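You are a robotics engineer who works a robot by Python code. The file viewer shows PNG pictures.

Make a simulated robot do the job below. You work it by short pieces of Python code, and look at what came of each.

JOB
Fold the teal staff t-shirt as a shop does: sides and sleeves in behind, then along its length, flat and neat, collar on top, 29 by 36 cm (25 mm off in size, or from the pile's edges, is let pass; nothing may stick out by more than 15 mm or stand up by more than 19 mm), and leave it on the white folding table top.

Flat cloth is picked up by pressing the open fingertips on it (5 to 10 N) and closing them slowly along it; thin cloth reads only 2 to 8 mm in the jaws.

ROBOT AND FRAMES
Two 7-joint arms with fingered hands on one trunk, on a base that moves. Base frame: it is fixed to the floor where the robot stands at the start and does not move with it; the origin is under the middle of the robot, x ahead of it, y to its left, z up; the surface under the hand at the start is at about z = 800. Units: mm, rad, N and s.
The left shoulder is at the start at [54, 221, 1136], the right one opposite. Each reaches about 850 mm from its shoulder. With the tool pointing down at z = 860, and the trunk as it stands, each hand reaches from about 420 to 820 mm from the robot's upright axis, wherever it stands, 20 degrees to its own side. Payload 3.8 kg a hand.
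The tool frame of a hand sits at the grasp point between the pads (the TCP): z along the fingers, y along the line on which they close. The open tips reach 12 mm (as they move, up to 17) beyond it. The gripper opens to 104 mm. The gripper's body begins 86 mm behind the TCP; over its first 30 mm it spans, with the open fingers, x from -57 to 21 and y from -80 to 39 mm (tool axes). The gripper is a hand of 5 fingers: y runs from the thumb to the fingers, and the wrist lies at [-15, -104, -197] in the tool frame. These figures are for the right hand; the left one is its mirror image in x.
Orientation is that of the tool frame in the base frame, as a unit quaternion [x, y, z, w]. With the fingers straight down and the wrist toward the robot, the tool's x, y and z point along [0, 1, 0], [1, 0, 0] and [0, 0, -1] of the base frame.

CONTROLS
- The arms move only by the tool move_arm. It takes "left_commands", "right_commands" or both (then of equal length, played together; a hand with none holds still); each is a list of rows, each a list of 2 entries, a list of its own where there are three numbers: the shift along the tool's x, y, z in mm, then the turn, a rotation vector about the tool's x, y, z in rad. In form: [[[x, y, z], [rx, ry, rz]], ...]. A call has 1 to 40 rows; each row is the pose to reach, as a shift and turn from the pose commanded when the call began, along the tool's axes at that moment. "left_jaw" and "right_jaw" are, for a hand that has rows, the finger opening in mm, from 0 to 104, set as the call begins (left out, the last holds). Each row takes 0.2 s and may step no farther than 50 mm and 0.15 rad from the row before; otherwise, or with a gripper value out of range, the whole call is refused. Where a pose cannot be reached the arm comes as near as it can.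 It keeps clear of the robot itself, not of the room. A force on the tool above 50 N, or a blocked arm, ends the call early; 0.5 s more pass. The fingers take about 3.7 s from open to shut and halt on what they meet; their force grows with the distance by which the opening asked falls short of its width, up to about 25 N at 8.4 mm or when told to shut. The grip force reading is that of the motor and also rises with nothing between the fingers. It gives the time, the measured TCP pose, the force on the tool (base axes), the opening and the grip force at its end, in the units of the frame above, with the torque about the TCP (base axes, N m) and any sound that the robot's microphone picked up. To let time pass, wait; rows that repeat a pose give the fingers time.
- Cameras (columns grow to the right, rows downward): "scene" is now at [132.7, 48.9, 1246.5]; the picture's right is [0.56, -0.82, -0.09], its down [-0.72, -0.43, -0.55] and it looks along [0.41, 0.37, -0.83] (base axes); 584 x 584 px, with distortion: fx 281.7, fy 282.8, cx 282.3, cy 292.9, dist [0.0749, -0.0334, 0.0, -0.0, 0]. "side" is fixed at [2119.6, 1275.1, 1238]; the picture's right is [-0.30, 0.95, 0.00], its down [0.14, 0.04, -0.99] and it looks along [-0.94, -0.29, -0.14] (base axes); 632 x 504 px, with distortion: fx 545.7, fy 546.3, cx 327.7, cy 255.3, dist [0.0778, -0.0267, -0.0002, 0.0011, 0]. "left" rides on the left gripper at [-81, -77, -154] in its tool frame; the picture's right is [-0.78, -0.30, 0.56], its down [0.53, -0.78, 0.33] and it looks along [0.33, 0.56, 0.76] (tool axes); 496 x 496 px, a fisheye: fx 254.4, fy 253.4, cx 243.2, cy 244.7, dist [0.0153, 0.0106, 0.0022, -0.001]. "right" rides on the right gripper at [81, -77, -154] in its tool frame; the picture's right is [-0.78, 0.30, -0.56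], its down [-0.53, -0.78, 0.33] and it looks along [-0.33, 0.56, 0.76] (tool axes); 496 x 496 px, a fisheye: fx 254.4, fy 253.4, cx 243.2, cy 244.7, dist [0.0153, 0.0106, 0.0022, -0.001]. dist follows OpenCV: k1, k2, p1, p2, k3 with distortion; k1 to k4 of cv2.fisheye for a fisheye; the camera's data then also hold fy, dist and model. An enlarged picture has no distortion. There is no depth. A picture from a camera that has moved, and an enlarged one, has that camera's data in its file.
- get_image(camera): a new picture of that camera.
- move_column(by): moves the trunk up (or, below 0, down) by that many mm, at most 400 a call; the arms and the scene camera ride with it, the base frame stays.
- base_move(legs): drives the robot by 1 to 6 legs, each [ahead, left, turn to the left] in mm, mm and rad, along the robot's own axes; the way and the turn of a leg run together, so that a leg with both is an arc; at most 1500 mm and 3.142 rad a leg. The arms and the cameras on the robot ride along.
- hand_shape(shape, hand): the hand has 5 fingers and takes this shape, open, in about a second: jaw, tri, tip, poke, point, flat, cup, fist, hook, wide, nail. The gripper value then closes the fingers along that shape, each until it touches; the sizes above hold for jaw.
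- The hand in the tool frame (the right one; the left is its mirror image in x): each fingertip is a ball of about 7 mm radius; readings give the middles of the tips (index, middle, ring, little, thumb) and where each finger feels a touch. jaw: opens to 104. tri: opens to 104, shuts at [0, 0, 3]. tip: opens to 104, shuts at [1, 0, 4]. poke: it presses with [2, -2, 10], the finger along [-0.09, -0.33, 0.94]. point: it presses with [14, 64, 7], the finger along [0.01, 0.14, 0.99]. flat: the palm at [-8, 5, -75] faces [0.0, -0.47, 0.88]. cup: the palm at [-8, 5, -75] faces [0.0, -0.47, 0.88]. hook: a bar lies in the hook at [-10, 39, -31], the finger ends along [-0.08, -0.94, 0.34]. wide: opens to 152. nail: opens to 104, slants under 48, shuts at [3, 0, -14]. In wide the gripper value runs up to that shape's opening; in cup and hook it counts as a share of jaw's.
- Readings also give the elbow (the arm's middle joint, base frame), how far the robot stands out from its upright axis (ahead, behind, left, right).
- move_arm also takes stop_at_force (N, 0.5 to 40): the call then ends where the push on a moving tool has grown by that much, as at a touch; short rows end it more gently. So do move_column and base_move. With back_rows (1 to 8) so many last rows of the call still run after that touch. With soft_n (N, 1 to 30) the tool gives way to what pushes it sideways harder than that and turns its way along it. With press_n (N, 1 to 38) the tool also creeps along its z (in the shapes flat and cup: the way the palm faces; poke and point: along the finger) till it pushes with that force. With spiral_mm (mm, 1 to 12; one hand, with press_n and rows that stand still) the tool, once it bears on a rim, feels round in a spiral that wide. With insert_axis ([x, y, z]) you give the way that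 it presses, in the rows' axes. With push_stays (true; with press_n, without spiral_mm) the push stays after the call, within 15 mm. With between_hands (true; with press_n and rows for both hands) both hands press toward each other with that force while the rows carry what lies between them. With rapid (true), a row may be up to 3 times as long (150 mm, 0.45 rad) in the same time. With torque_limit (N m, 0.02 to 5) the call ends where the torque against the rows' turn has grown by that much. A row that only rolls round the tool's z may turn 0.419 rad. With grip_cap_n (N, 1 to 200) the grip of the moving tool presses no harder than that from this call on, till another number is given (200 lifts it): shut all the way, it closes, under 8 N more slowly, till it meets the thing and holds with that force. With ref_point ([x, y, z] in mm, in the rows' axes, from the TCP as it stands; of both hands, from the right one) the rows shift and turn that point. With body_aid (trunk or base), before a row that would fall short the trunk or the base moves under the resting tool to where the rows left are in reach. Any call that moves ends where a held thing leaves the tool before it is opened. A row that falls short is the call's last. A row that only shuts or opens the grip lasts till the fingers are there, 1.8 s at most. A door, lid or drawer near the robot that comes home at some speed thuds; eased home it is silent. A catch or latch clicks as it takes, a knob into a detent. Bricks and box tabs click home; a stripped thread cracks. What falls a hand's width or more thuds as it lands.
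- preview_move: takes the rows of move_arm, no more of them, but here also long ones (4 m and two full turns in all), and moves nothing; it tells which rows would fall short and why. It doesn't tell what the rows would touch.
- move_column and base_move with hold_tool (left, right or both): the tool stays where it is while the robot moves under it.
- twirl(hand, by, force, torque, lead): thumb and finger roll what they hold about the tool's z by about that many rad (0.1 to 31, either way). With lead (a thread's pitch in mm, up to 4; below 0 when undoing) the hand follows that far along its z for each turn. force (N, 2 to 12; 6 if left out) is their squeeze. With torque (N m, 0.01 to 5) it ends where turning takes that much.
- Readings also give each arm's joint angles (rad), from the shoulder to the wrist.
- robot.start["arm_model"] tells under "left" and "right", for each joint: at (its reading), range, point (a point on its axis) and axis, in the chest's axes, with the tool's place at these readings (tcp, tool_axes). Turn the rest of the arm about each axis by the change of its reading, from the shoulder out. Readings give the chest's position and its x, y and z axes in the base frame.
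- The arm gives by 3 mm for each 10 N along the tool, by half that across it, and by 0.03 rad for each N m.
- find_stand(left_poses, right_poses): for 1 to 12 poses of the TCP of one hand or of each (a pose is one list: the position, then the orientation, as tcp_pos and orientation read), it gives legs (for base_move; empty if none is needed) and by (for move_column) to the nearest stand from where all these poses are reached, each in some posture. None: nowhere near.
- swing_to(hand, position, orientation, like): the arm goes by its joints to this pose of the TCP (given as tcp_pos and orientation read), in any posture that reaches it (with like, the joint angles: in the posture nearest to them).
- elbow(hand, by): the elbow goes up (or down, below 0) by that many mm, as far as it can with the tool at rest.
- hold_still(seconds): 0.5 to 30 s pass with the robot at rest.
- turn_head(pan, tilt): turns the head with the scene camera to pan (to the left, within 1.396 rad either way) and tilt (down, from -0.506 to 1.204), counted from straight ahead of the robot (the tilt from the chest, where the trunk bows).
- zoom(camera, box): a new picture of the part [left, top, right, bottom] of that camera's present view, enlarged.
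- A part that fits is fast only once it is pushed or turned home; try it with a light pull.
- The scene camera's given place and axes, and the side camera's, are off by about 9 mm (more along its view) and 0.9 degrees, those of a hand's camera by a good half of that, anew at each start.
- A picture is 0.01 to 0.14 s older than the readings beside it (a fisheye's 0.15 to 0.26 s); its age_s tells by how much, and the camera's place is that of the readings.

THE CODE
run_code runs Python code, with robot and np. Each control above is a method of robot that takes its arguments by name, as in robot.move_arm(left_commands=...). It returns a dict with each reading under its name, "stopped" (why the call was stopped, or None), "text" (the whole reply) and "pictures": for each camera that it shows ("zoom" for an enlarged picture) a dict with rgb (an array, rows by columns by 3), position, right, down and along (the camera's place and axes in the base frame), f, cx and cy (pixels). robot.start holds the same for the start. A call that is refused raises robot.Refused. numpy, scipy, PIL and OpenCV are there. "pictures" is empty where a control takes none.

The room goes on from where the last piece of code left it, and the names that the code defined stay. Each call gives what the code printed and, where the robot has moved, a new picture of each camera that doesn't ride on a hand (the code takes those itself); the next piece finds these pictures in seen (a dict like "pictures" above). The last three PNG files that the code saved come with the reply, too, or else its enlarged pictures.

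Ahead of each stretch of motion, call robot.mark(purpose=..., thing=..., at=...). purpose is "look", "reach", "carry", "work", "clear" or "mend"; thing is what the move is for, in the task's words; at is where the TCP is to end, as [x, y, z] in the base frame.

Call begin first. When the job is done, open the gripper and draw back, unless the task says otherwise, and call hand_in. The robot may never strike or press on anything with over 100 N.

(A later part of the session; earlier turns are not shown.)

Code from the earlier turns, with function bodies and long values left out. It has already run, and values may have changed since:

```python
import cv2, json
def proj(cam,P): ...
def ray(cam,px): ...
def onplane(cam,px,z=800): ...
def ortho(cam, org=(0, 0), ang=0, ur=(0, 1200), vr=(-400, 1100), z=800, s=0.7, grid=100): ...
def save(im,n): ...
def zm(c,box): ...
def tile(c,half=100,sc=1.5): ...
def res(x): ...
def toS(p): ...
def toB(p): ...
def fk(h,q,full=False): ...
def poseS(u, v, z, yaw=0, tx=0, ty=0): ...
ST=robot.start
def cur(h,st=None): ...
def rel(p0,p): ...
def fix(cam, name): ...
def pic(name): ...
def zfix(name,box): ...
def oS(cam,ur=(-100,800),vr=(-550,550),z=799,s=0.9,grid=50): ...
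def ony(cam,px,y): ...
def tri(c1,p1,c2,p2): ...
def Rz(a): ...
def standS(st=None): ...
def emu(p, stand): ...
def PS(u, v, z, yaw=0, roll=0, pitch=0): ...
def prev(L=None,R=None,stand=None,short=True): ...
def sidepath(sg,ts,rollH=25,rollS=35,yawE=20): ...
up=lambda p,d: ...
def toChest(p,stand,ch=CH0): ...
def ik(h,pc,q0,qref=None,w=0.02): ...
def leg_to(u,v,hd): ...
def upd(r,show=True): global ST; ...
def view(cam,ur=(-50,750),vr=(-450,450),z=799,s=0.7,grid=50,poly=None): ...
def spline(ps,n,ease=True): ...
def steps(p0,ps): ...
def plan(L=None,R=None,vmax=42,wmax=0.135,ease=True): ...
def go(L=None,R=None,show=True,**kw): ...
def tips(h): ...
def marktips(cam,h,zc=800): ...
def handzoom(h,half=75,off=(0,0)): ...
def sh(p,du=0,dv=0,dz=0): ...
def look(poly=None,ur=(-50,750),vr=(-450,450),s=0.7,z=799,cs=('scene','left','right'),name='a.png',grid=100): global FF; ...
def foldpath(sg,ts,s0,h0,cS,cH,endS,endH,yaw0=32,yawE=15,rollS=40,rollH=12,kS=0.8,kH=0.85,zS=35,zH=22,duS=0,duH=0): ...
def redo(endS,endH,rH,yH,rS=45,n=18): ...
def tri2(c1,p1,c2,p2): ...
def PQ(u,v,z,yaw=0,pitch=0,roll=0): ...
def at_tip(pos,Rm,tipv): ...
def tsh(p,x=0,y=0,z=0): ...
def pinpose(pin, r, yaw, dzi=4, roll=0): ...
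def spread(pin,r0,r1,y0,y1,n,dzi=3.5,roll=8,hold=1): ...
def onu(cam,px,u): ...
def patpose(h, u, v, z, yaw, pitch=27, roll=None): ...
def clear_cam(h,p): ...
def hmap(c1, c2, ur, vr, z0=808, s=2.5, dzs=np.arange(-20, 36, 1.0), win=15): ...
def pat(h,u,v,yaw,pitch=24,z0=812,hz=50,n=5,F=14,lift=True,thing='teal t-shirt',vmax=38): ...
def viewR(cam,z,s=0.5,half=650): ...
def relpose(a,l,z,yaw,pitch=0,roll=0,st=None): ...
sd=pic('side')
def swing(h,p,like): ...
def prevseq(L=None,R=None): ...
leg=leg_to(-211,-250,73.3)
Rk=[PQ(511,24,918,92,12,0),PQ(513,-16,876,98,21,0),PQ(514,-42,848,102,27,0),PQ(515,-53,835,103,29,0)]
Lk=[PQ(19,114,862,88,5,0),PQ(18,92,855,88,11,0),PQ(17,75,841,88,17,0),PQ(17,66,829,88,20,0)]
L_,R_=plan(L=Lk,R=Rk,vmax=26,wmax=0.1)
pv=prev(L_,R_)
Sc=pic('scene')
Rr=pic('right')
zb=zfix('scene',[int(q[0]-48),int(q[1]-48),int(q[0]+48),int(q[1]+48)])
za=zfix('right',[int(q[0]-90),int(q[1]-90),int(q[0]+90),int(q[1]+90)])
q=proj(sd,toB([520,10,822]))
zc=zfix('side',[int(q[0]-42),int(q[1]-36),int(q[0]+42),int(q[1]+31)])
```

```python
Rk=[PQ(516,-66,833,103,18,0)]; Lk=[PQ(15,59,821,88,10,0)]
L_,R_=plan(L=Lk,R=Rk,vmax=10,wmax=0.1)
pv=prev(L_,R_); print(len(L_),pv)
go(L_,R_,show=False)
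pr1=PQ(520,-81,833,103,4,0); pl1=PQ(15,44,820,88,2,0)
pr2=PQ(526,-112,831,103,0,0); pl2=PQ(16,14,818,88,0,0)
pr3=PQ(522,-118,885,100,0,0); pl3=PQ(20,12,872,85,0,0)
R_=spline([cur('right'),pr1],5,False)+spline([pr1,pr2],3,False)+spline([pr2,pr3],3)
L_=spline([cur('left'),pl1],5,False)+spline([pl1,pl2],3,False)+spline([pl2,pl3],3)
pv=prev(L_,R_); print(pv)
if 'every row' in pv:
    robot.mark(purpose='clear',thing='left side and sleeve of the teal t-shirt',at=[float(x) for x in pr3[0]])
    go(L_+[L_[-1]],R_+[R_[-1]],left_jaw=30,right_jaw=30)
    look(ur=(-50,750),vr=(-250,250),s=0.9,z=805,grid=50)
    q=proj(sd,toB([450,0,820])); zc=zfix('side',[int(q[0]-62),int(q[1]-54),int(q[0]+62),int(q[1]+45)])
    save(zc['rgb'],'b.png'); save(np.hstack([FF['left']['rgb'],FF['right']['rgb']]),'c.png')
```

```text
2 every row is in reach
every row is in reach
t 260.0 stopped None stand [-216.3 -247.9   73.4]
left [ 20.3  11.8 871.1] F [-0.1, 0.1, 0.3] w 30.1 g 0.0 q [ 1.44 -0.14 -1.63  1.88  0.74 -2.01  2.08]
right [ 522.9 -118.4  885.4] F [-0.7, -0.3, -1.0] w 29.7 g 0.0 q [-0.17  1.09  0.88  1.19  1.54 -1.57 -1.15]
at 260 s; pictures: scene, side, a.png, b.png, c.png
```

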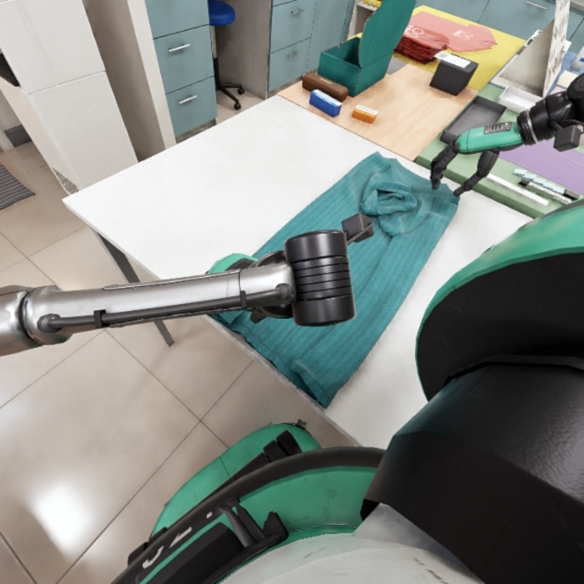

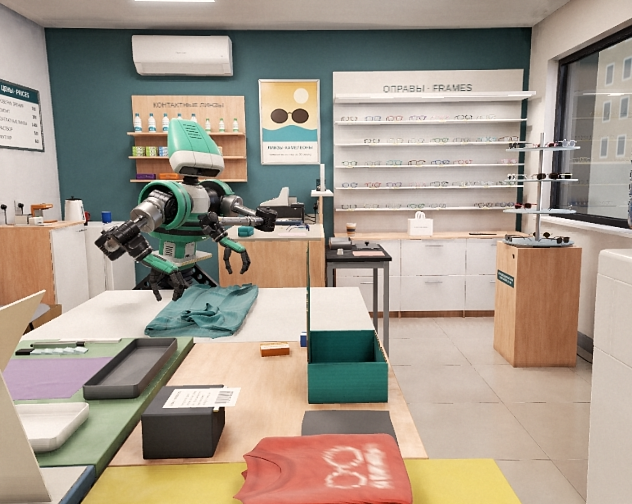

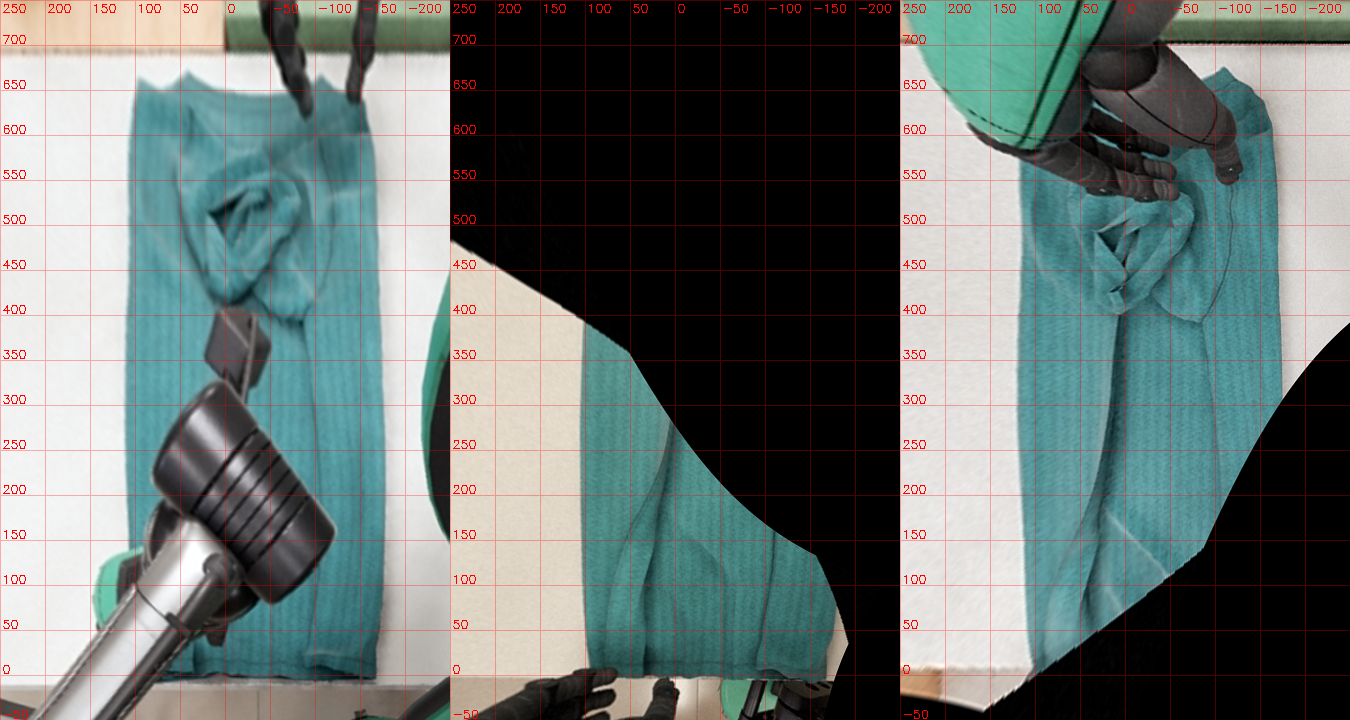

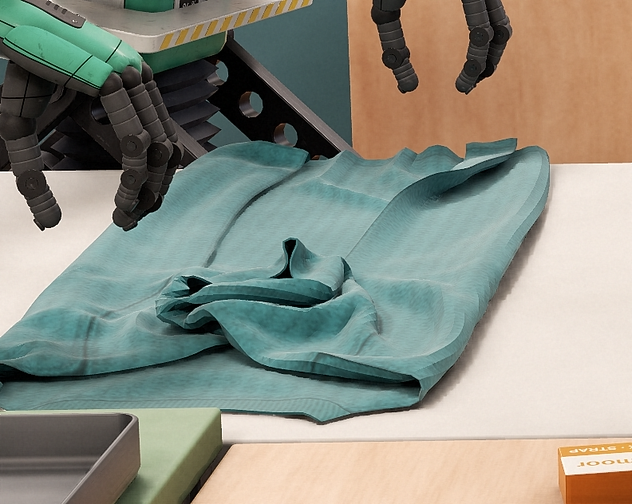

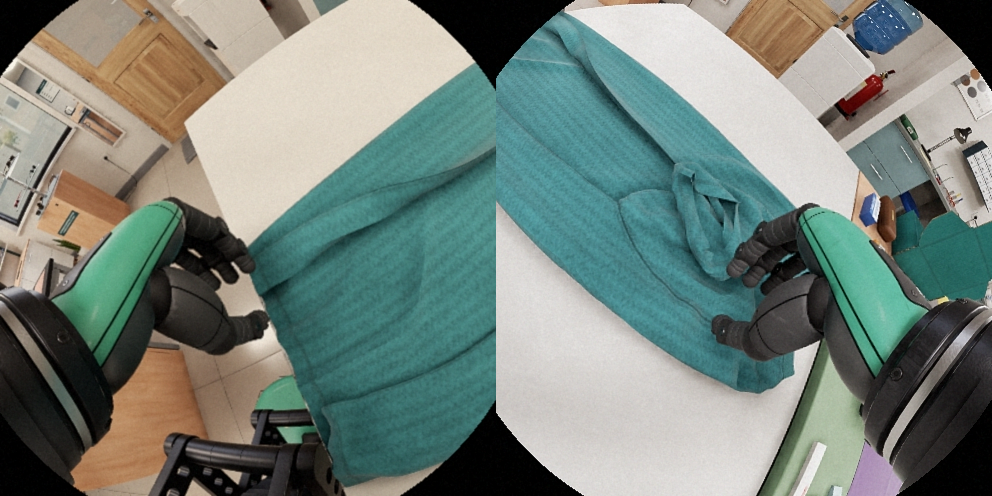

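```python
Sc=pic('scene'); Rr=pic('right'); Lc=pic('left')
q=proj(Sc,toB([490,-10,820])); zb=zfix('scene',[int(q[0]-42),int(q[1]-42),int(q[0]+42),int(q[1]+42)])
q=proj(Rr,toB([485,-10,822])); za=zfix('right',[int(q[0]-70),int(q[1]-70),int(q[0]+70),int(q[1]+70)])
q=proj(sd,toB([500,-10,822])); zc=zfix('side',[int(q[0]-32),int(q[1]-27),int(q[0]+32),int(q[1]+24)])
save(za['rgb'],'a.png'); save(zb['rgb'],'b.png'); save(zc['rgb'],'c.png')
print(toS(Rr['position']),toS(Sc['position']))
```

```text
[ 456.77 -204.6  1038.83] [-136.36 -132.64 1244.77]
at 260 s; pictures: a.png, b.png, c.png
```

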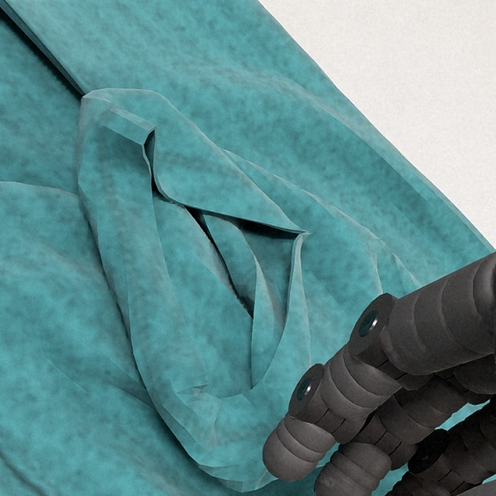

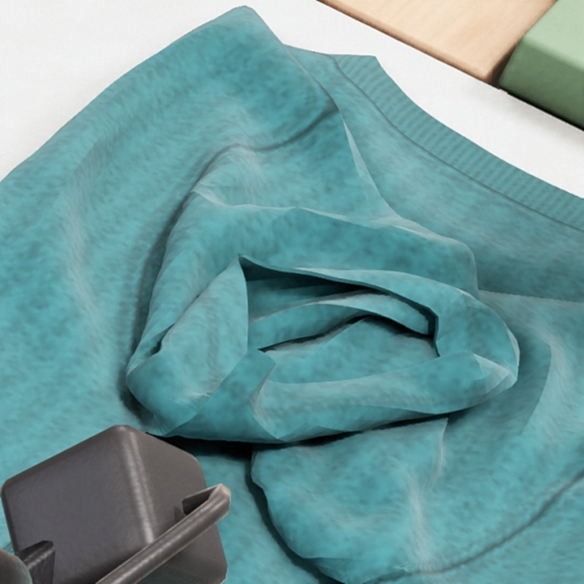

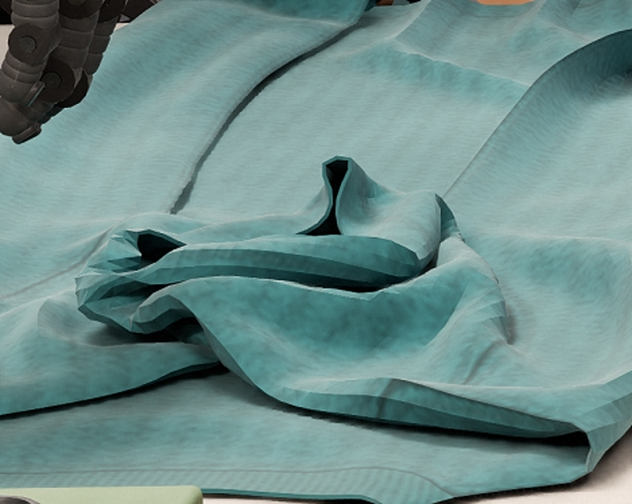

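```python
print('P1',tri2(za,(306,234),zb,(241,257)),tri2(za,(306,234),zc,(440,197)),tri2(za,(306,234),zc,(420,265)))
print('P2',tri2(za,(153,128),zb,(268,352)),tri2(za,(153,128),zc,(335,157)))
print('P3',tri2(za,(245,490),zb,(517,365)),tri2(zb,(517,365),zc,(77,290)))
print('armpit',tri2(za,(83,96),zb,(165,437)))
print('lip bend',tri2(za,(165,195),zb,(248,347)))
save(np.hstack([view(za,(380,620),(-120,120),835,2.6,20),view(zb,(380,620),(-120,120),835,2.6,20)]),'a.png')
```

```text
P1 (array([492.1,  14.8, 822.4]), np.float64(2.7)) (array([489. ,  17.4, 834.5]), np.float64(19.1)) (array([492.9,  18.2, 820.9]), np.float64(0.0))
P2 (array([430.1, -19.3, 840.4]), np.float64(5.4)) (array([431.3, -18.4, 841.9]), np.float64(1.7))
P3 (array([527. , -79.9, 813. ]), np.float64(6.0)) (array([513.3, -83.1, 819.7]), np.float64(0.3))
armpit (array([403.8,  -6.1, 813.7]), np.float64(5.7))
lip bend (array([447.5, -12.7, 821.4]), np.float64(5.4))
at 260 s; pictures: a.png
```

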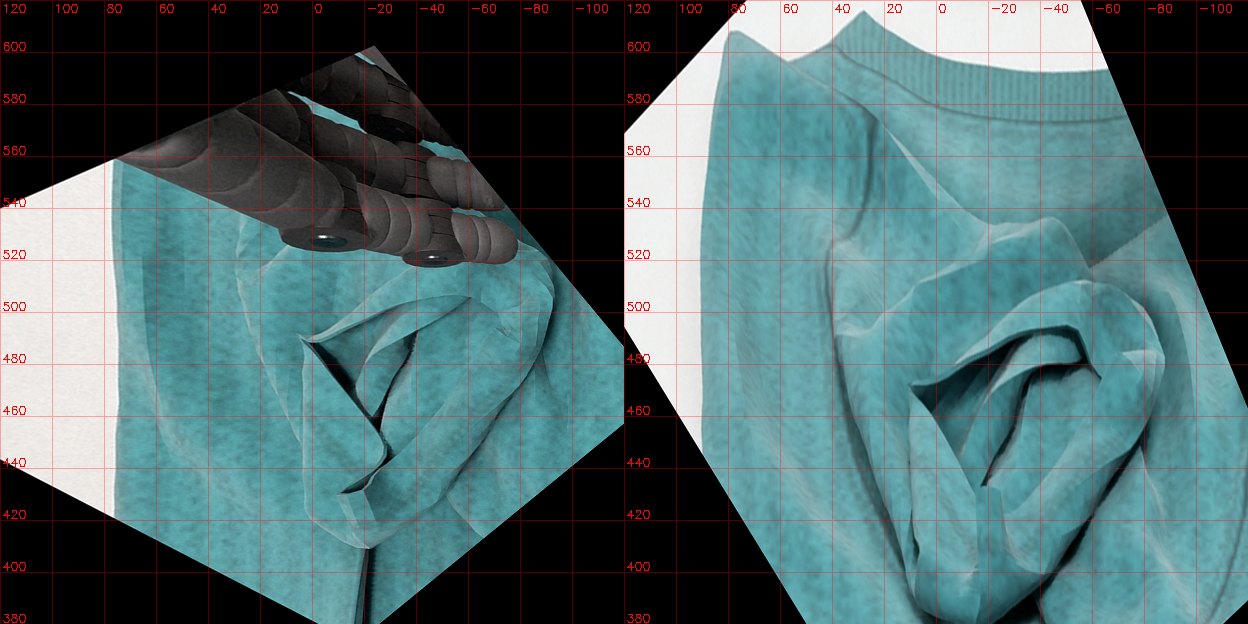

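```python
Lc=pic('left')
save(np.hstack([view(Lc,(-1400,100),(-800,900),0,0.45,100),view(pic('scene'),(-1400,100),(-800,900),0,0.45,100)]),'a.png')
save(cv2.resize(Lc['rgb'],None,fx=1.6,fy=1.6),'b.png'); print(toS(Lc['position']))
```

```text
[  93.58  -72.97 1025.1 ]
at 260 s; pictures: a.png, b.png
```

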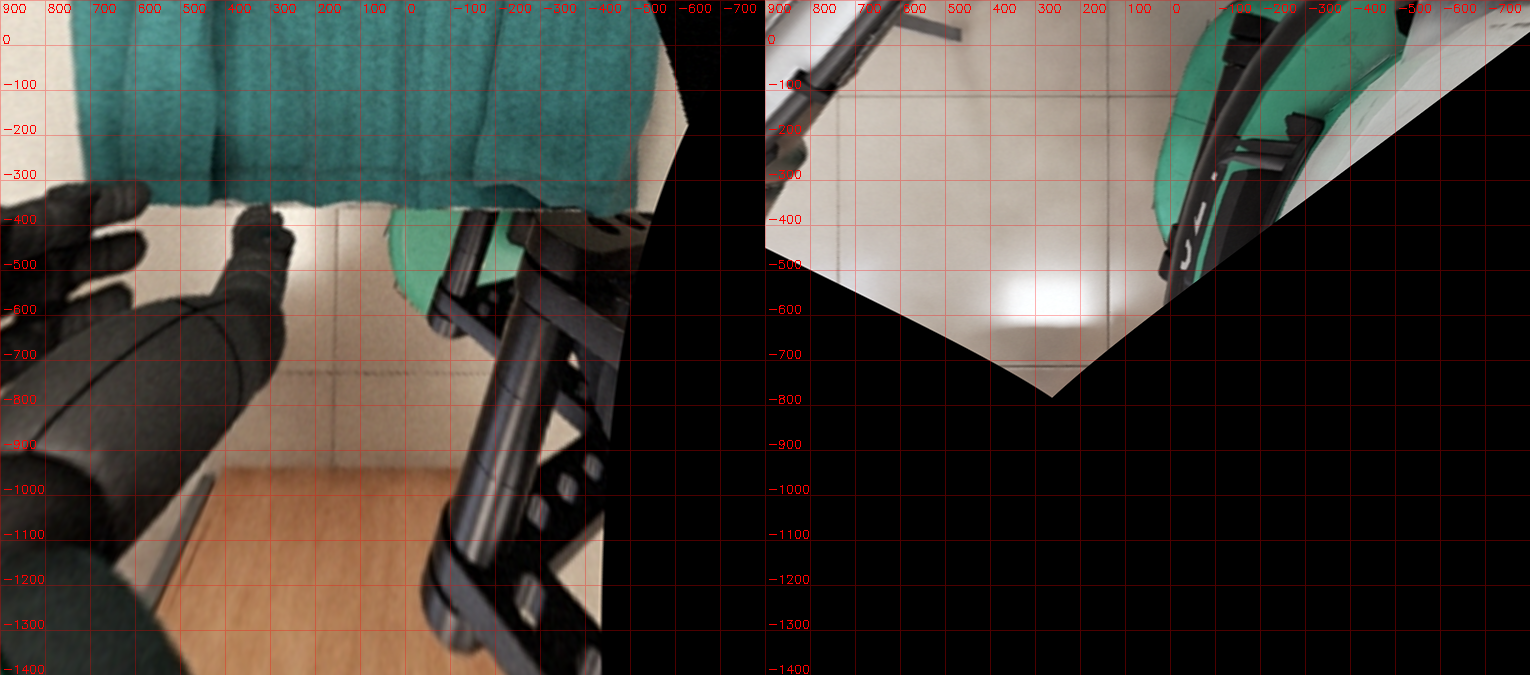

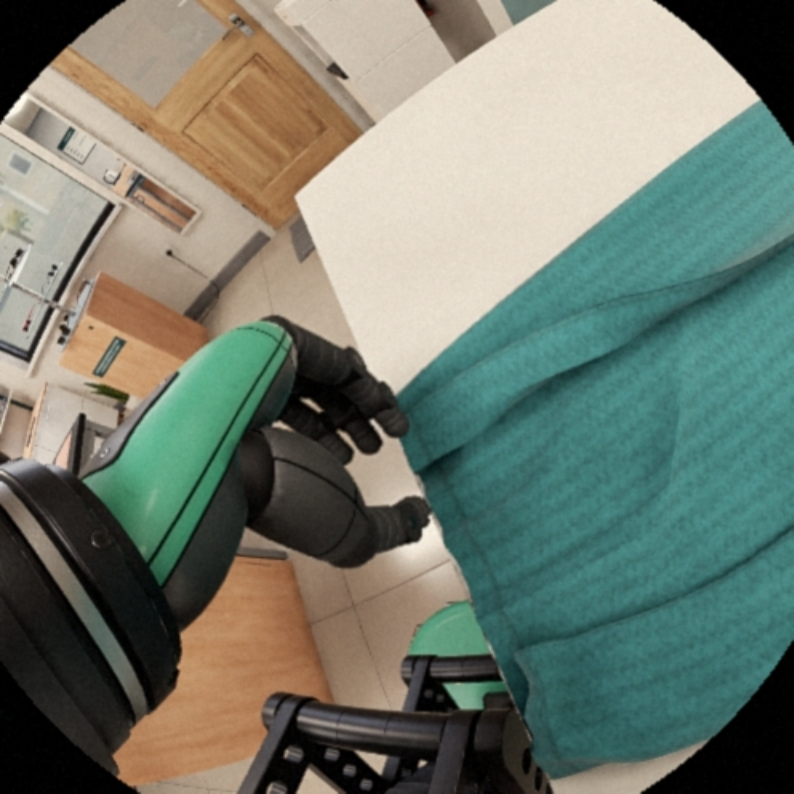

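```python
def thumbpose(h,u,v,z,yaw,pitch,w=30,roll=0): return at_tip([u,v,z],PQ(0,0,0,yaw,pitch,roll)[1],[0,-(w/2+7.8),2.7])
y_=62
ks=[thumbpose('left',150,35,875,70,10),thumbpose('left',255,38,840,y_,16),thumbpose('left',255,34,814,y_,16)]
st=[thumbpose('left',205,20,813,y_,16),thumbpose('left',140,17,813,y_,16),thumbpose('left',75,18,814,y_,16)]
hov=patpose('right',478,42,875,95,20)
L1_,R1_=plan(L=ks,R=[PQ(500,-80,880,98,5,0)],vmax=40)
L2_=spline([ks[-1]]+st,11,False)+[sh(st[-1],-3,-10,10),sh(st[-1],-6,-14,35),sh(st[-1],-8,-14,60)]
L_=L1_+L2_; R_=R1_+[R1_[-1]]*len(L2_)
pv=prev(L_,R_); print(len(L_),pv)
if 'every row' in pv:
    robot.mark(purpose='work',thing='left side seam of the teal t-shirt',at=[float(x) for x in st[-1][0]])
    go(L_+[L_[-1]],R_+[R_[-1]])
    look(ur=(-50,750),vr=(-250,250),s=0.9,z=805,grid=50)
    q=proj(sd,toB([250,0,815])); zc=zfix('side',[int(q[0]-55),int(q[1]-44),int(q[0]+55),int(q[1]+44)])
    save(zc['rgb'],'b.png'); save(np.hstack([FF['left']['rgb'],FF['right']['rgb']]),'c.png')
```

```text
26 left hand would fall short: row 7, 8, 9, 10, 11, 12, 13, 14, 15, 16, 17 (row 7: joint 2 at its end (1 is at the shoulder); short by 24.0 mm and 0.035 rad; another posture of the arm reaches the last pose; with body_aid the robot looks for a place from which the rows are in reach)
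at 260 s; pictures: scene, side
```

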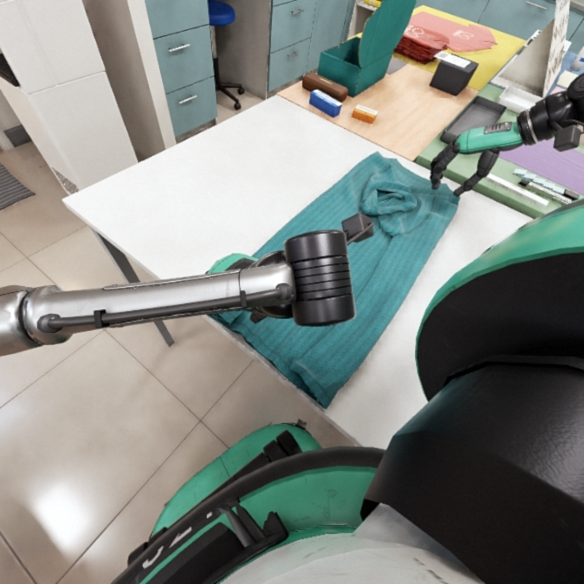

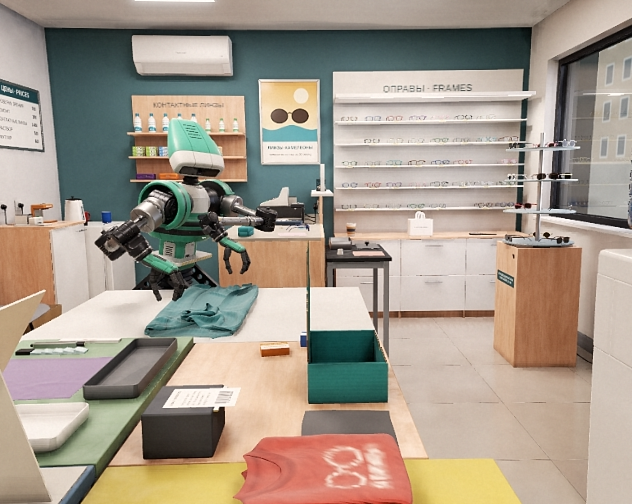

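```python
for y_ in (35,20,5):
    ks=[thumbpose('left',130,35,875,y_+20,10),thumbpose('left',245,38,842,y_,16),thumbpose('left',245,34,814,y_,16)]
    st=[thumbpose('left',200,20,813,y_,16),thumbpose('left',140,17,813,y_,16),thumbpose('left',75,18,814,y_,16)]
    L1_,R1_=plan(L=ks,R=[PQ(500,-80,880,98,5,0)],vmax=40)
    L2_=spline([ks[-1]]+st,11,False)+[sh(st[-1],-3,-10,10),sh(st[-1],-6,-14,35),sh(st[-1],-8,-14,60)]
    L_=L1_+L2_; R_=R1_+[R1_[-1]]*len(L2_)
    pv=prev(L_,R_); print(y_,len(L_),pv)
    if 'every row' in pv: break
if 'every row' in pv:
    robot.mark(purpose='work',thing='left side seam of the teal t-shirt',at=[float(x) for x in st[-1][0]])
    go(L_+[L_[-1]],R_+[R_[-1]])
    look(ur=(-50,750),vr=(-250,250),s=0.9,z=805,grid=50)
    q=proj(sd,toB([250,0,815])); zc=zfix('side',[int(q[0]-55),int(q[1]-44),int(q[0]+55),int(q[1]+44)])
    save(zc['rgb'],'b.png'); save(np.hstack([FF['left']['rgb'],FF['right']['rgb']]),'c.png')
```

```text
35 27 left hand would fall short: row 10, 11, 12, 13 (row 10: joint 2 at its end (1 is at the shoulder); short by 17.0 mm and 0.052 rad; another posture of the arm reaches the last pose; with body_aid the robot looks for a place from which the rows are in reach)
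20 29 every row is in reach
t 266.2 stopped None stand [-216.4 -247.9   73.4]
left [ 86.5  10.9 882.9] F [-0.1, 0.1, -0.1] w 29.7 g 0.0 q [ 1.27  0.17 -1.54  2.05  0.39 -1.17  1.01]
right [499.8 -79.8 879.5] F [-0.3, -0.4, -0.7] w 29.7 g 0.1 q [-0.14  1.    0.86  1.32  1.54 -1.49 -1.04]
at 266 s; pictures: scene, side, a.png, b.png, c.png
```

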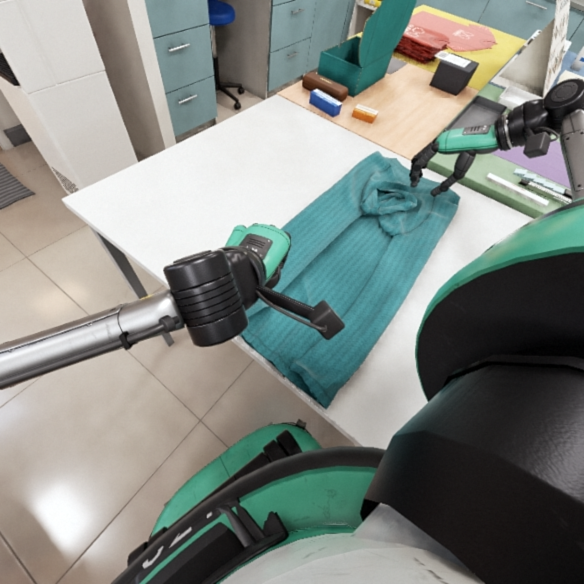

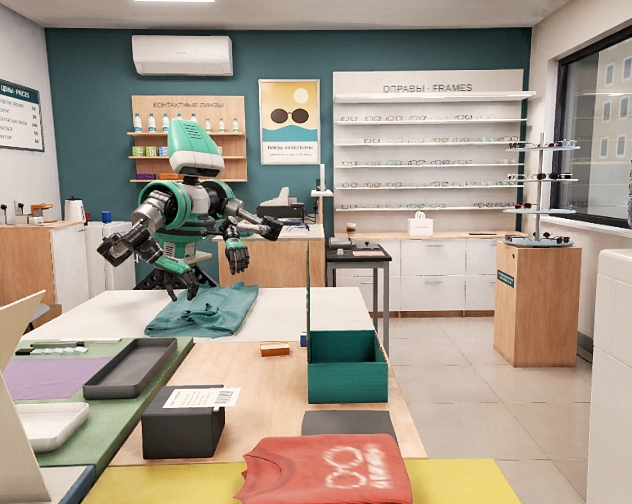

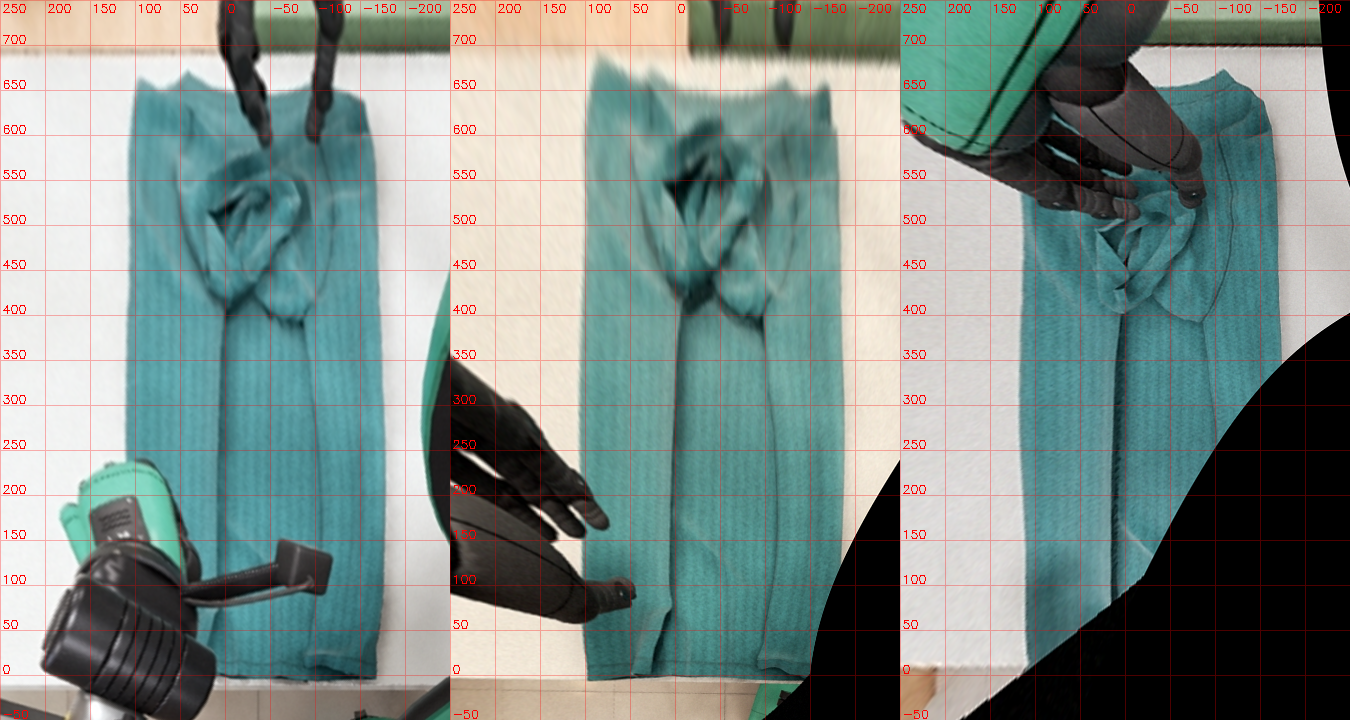

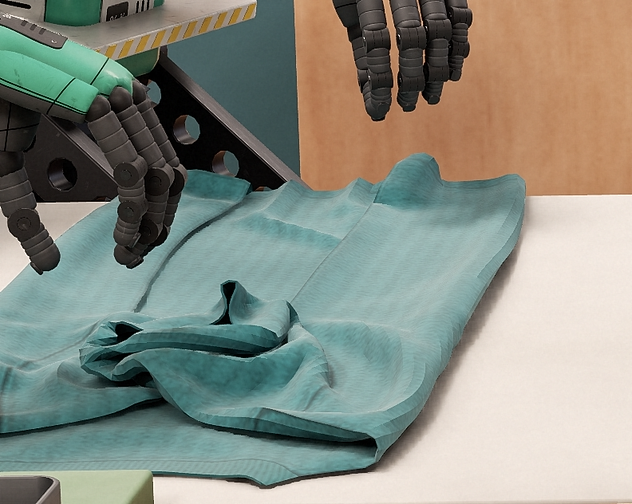

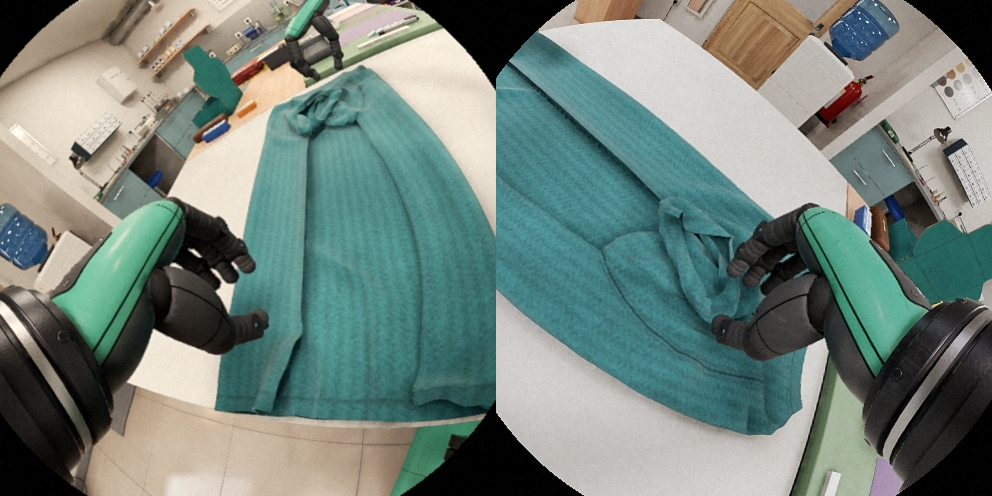

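```python
def rake(u,v,z,yaw=58,pitch=-18,w=90): return at_tip([u,v,z],PQ(0,0,0,yaw,pitch,-4)[1],[-11,w/2+7,4])
ks=[rake(500,20,872,75,-8),rake(489,41,845),rake(488,39,821)]
st=[rake(470,11,821),rake(448,-23,824),rake(428,-54,827)]
_,R1_=plan(R=ks,vmax=30,wmax=0.12)
R_=R1_+[R1_[-1]]+spline([ks[-1]]+st,8,False)+[sh(st[-1],-3,-5,10),sh(st[-1],-4,-6,35),sh(st[-1],0,0,62)]
pv=prev(None,R_); print(len(R1_),len(R_),pv)
print([toS(p[0]+p[1]@np.array([0,-52,3.])).round() for p in (ks[-1],st[-1])])
if 'every row' in pv:
    robot.mark(purpose='work',thing='left sleeve of the teal t-shirt',at=[float(x) for x in st[-1][0]])
    go(None,R_+[R_[-1]],right_jaw=90)
    look(ur=(-50,750),vr=(-250,250),s=0.9,z=805,grid=50)
    q=proj(sd,toB([480,-20,820])); zc=zfix('side',[int(q[0]-50),int(q[1]-42),int(q[0]+50),int(q[1]+38)])
    Sc=pic('scene'); q=proj(Sc,toB([480,-20,820])); zb=zfix('scene',[int(q[0]-48),int(q[1]-48),int(q[0]+48),int(q[1]+48)])
    save(zc['rgb'],'b.png'); save(np.hstack([zb['rgb'][44:540],FF['right']['rgb']]),'c.png')
```

```text
10 22 every row is in reach
[array([427., -39., 855.]), array([ 367., -132.,  861.])]
t 271.3 stopped None stand [-216.3 -247.9   73.4]
left [ 87.   10.6 882.9] F [0.0, 0.1, 0.1] w 29.7 g 0.0 q [ 1.27  0.17 -1.54  2.05  0.39 -1.17  1.01]
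right [393.6 -89.7 909.5] F [-0.3, -0.1, -1.1] w 91.0 g 0.2 q [-0.43  0.97  0.98  1.92  1.2  -1.65  0.13]
at 271 s; pictures: scene, side, a.png, b.png, c.png
```

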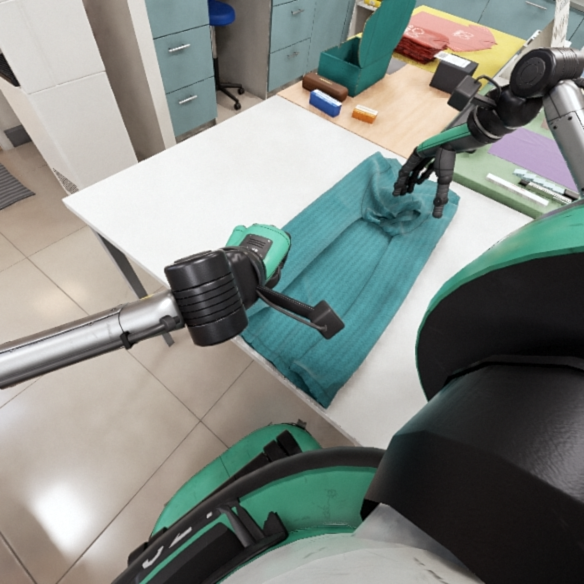

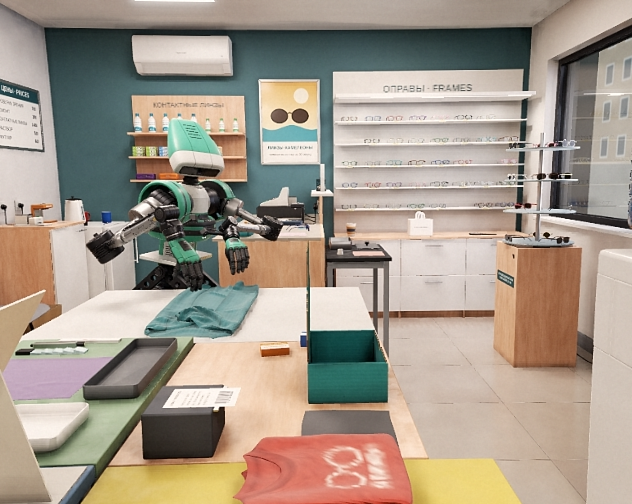

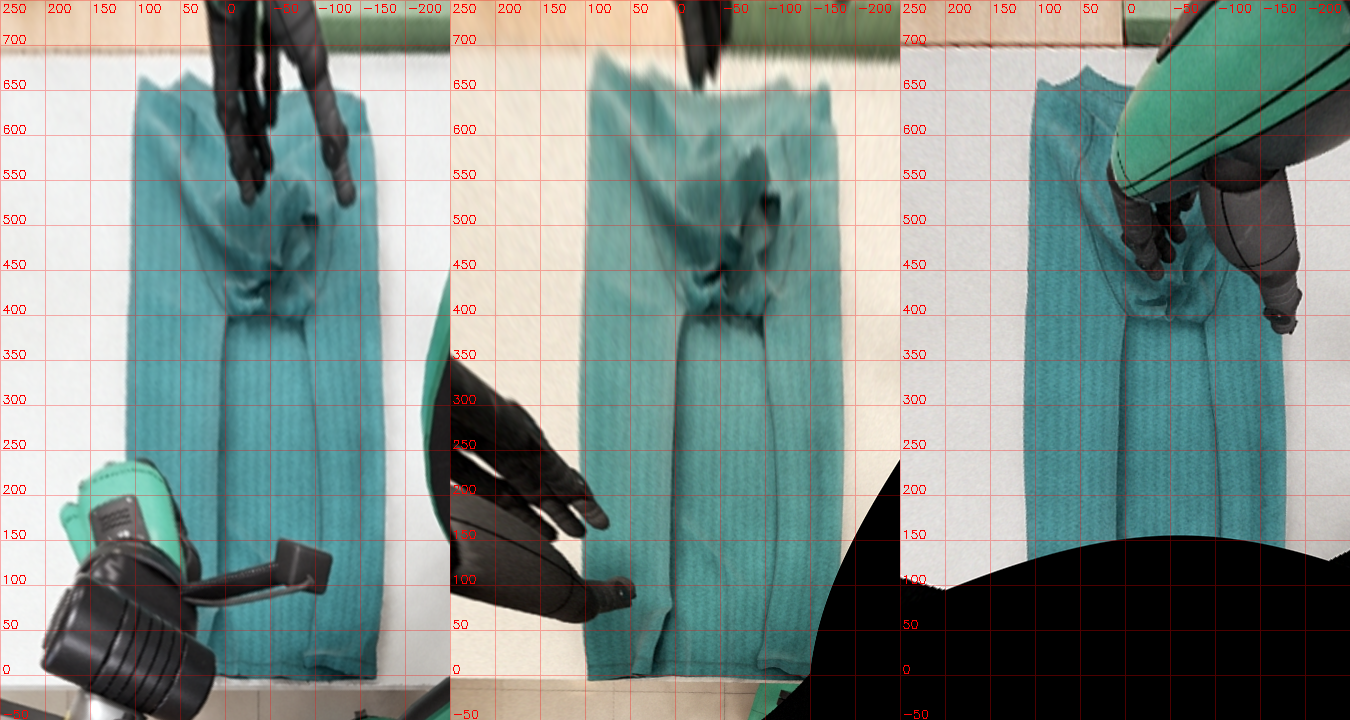

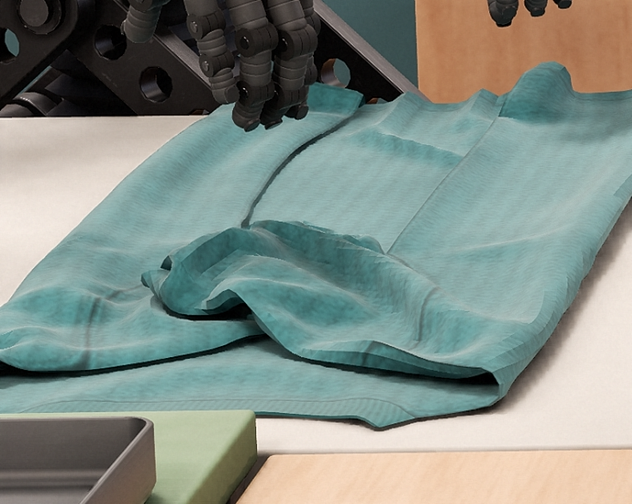

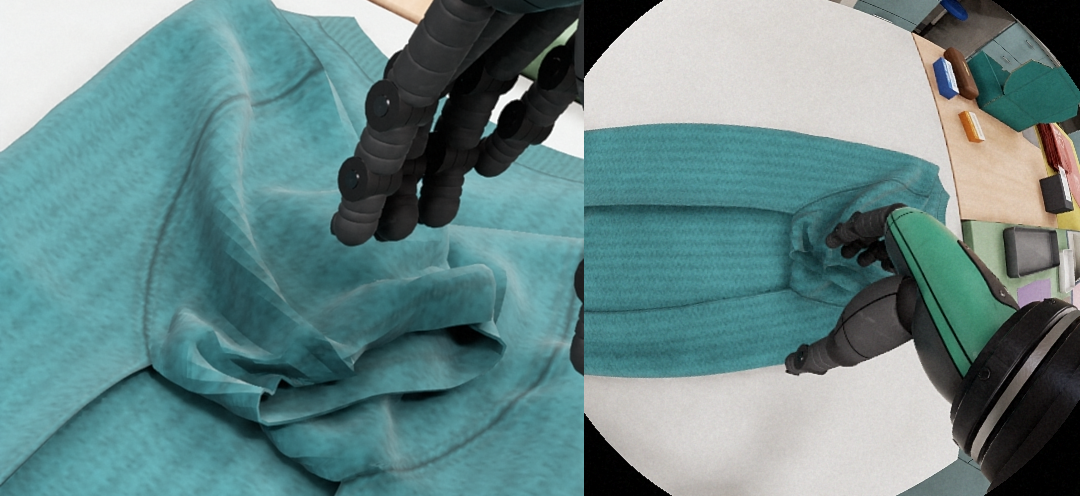

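```python
robot.mark(purpose='work',thing='left sleeve of the teal t-shirt',at=[float(x) for x in toB([490,-40,815])])
upd(robot.hand_shape(shape='flat',hand='right'),False)
pat('right',492,-42,82,z0=806,hz=66,n=5,F=16,thing='left sleeve of the teal t-shirt')
pat('right',432,-8,82,z0=804,hz=58,n=5,F=16,thing='left sleeve of the teal t-shirt')
pat('right',622,98,75,z0=800,hz=62,n=5,F=16,thing='left shoulder of the teal t-shirt')
look(ur=(-50,750),vr=(-250,250),s=0.9,z=805,grid=50,cs=('scene','left'))
q=proj(sd,toB([480,-20,820])); zc=zfix('side',[int(q[0]-58),int(q[1]-48),int(q[0]+58),int(q[1]+44)])
save(zc['rgb'],'b.png')
```

```text
pat 492 -42 F [-1.5, 1.0, 13.2] tipz [812. 814. 815. 813. 814.] None
pat 432 -8 F [-0.6, 1.8, 14.1] tipz [810. 812. 812. 814. 810.] None
pat 622 98 F [-2.7, 1.9, 15.9] tipz [810. 809. 813. 813. 811.] None
at 287 s; pictures: scene, side, a.png, b.png
```

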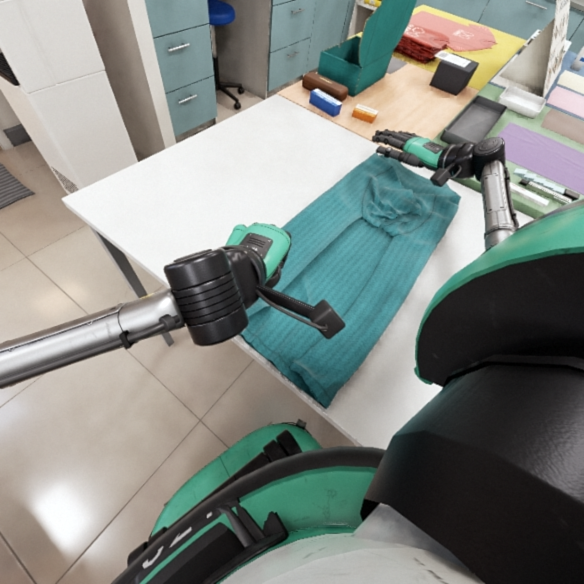

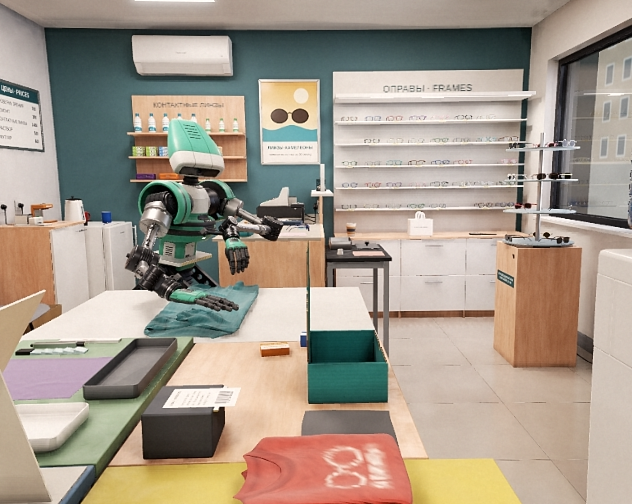

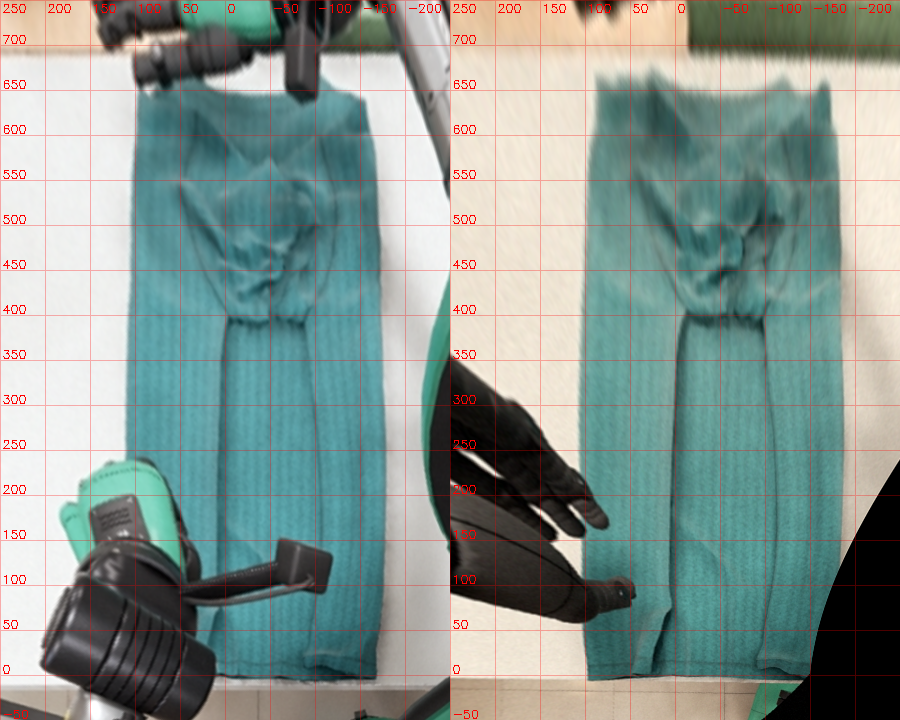

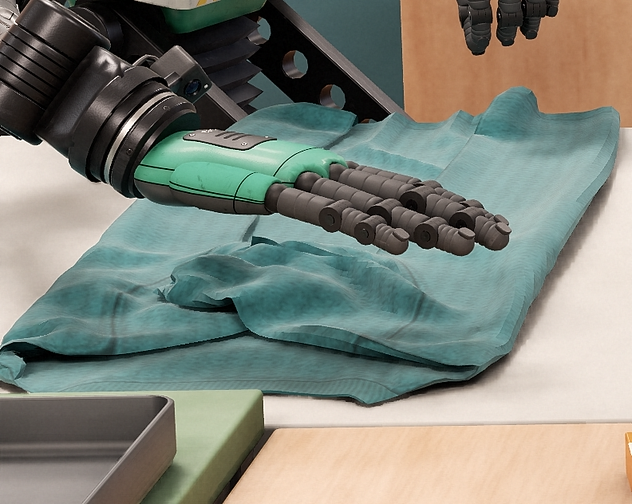

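```python
vc=-31
A=(-480,vc,0.0); B=(-185,vc,0.0)
def pair(u,z,pitch,yaw=15,half=92,roll=0,c=vc): return PQ(u,c+half,z,-yaw,pitch,roll),PQ(u,c-half,z,yaw,pitch,-roll)
s0=tuple(standS())
hovA=pair(0,905,28)
pre=(PQ(100,120,915,20,20,0),PQ(470,60,925,72,8,0))
keys=[(pre,s0),(hovA,A),(pair(8,800,35),A),(pair(-12,805,35,half=98),A),(pair(40,1000,20,half=98),A),(pair(335,1000,20,half=98),B),(pair(440,920,8,half=98),B),(pair(545,825,0,half=98),B),(pair(400,900,15),B),(pair(265,812,20),B),(pair(250,1000,20),B),(pair(190,1190,25),B),(pair(230,1140,20),B),(pair(540,825,0),B)]
for n in (8,11,len(keys)):
    try: print(n,prevseq([(k[0][0],k[1]) for k in keys[:n]],[(k[0][1],k[1]) for k in keys[:n]]))
    except Exception as e: print(n,e)
print(ST['right_joint angles'],toS(cur('right')[0]))
```

```text
8 every row is in reach
11 left hand would fall short: row 11 (row 11: joint 4 at its end (1 is at the shoulder); short by 77.0 mm and 0.0 rad; the last pose is in reach with the trunk moved by 50. | right hand would fall short: row 11 (row 11: joint 4 at its end (1 is at the shoulder); short by 71.0 mm and 0.0 rad; the last pose is in reach with the trunk moved by -1
14 left hand would fall short: row 11, 12, 13 (row 11: joint 4 at its end (1 is at the shoulder); short by 77.0 mm and 0.0 rad; another posture of the arm reaches the last p | right hand would fall short: row 11, 12, 13 (row 11: joint 4 at its end (1 is at the shoulder); short by 71.0 mm and 0.0 rad; another posture of the arm reaches the last 
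[0.319, 0.81, 0.646, 0.965, 1.384, -0.99, -1.147] [590.45  17.09 810.5 ]
at 287 s; pictures: scene, side
```

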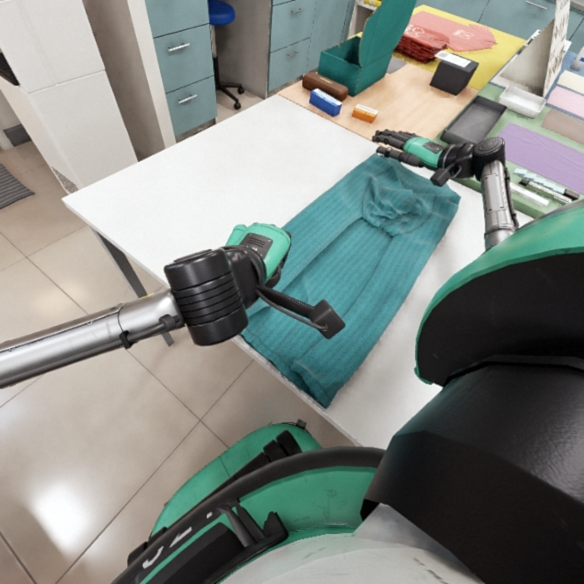

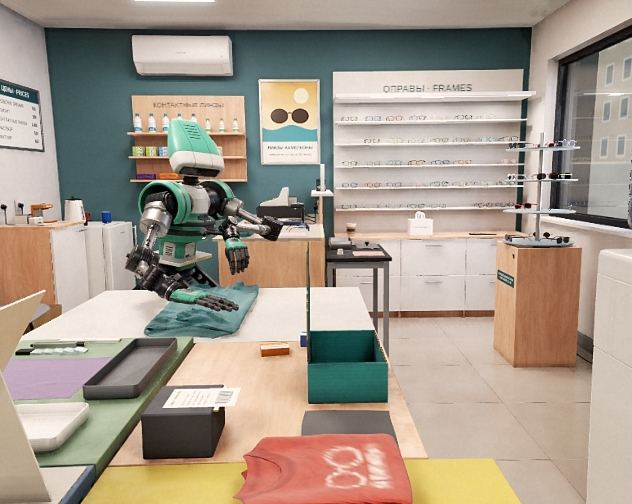

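```python
base=[(hovA,A),(pair(265,812,20),B)]
base=[(pre,s0)]+base
for B_ in ((-185,vc,0.),(-215,vc,0.)):
  for pt,ut in ((0,200),(10,220),(20,240),(30,260)):
    ks=[(pre,s0),(hovA,A),(pair(265,812,20),B_),(pair(290,900,8),B_),(pair(300,1000,pt*0.3),B_),(pair(290,1100,pt*0.7),B_),(pair(ut,1195,pt),B_),(pair(ut+60,1130,pt*0.8),B_),(pair(ut+190,980,pt*0.4),B_),(pair(ut+335,825,0),B_)]
    print(B_[0],pt,ut,prevseq([(k[0][0],k[1]) for k in ks],[(k[0][1],k[1]) for k in ks]))
```

```text
-185 0 200 every row is in reach
-185 10 220 every row is in reach
-185 20 240 left hand would fall short: row 10 (row 10: the arm is stretched; short by 3.0 mm and 0.0 rad; the last pose is in reach with the trunk moved by -100.0 mm; with body_aid  | right hand would fall short: row 10 (row 10: the arm is stretched; short by 4.0 mm and 0.0 rad; the last pose is in reach with the trunk moved by -100.0 mm; with body_aid
-185 30 260 left hand would fall short: row 10 (row 10: the arm is stretched; short by 23.0 mm and 0.017 rad; the last pose is in reach with the trunk moved by -150.0 mm; with body_a | right hand would fall short: row 10 (row 10: the arm is stretched; short by 24.0 mm and 0.017 rad; the last pose is in reach with the trunk moved by -150.0 mm; with body_
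-215 0 200 every row is in reach
-215 10 220 left hand would fall short: row 10 (row 10: the arm is stretched; short by 14.0 mm and 0.0 rad; the last pose is in reach with the trunk moved by -150.0 mm; with body_aid | right hand would fall short: row 10 (row 10: the arm is stretched; short by 16.0 mm and 0.0 rad; the last pose is in reach with the trunk moved by -150.0 mm; with body_ai
-215 20 240 left hand would fall short: row 10 (row 10: the arm is stretched; short by 36.0 mm and 0.017 rad; the last pose is in reach with the trunk moved by -200.0 mm; with body_a | right hand would fall short: row 10 (row 10: the arm is stretched; short by 37.0 mm and 0.017 rad; the last pose is in reach with the trunk moved by -200.0 mm; with body_
-215 30 260 left hand would fall short: row 10 (row 10: the arm is stretched; short by 54.0 mm and 0.052 rad; the last pose is in reach with the trunk moved by -100.0 mm; with body_a | right hand would fall short: row 10 (row 10: the arm is stretched; short by 55.0 mm and 0.052 rad; the last pose is in reach with the trunk moved by -150.0 mm; with body_
at 287 s; pictures: scene, side
```

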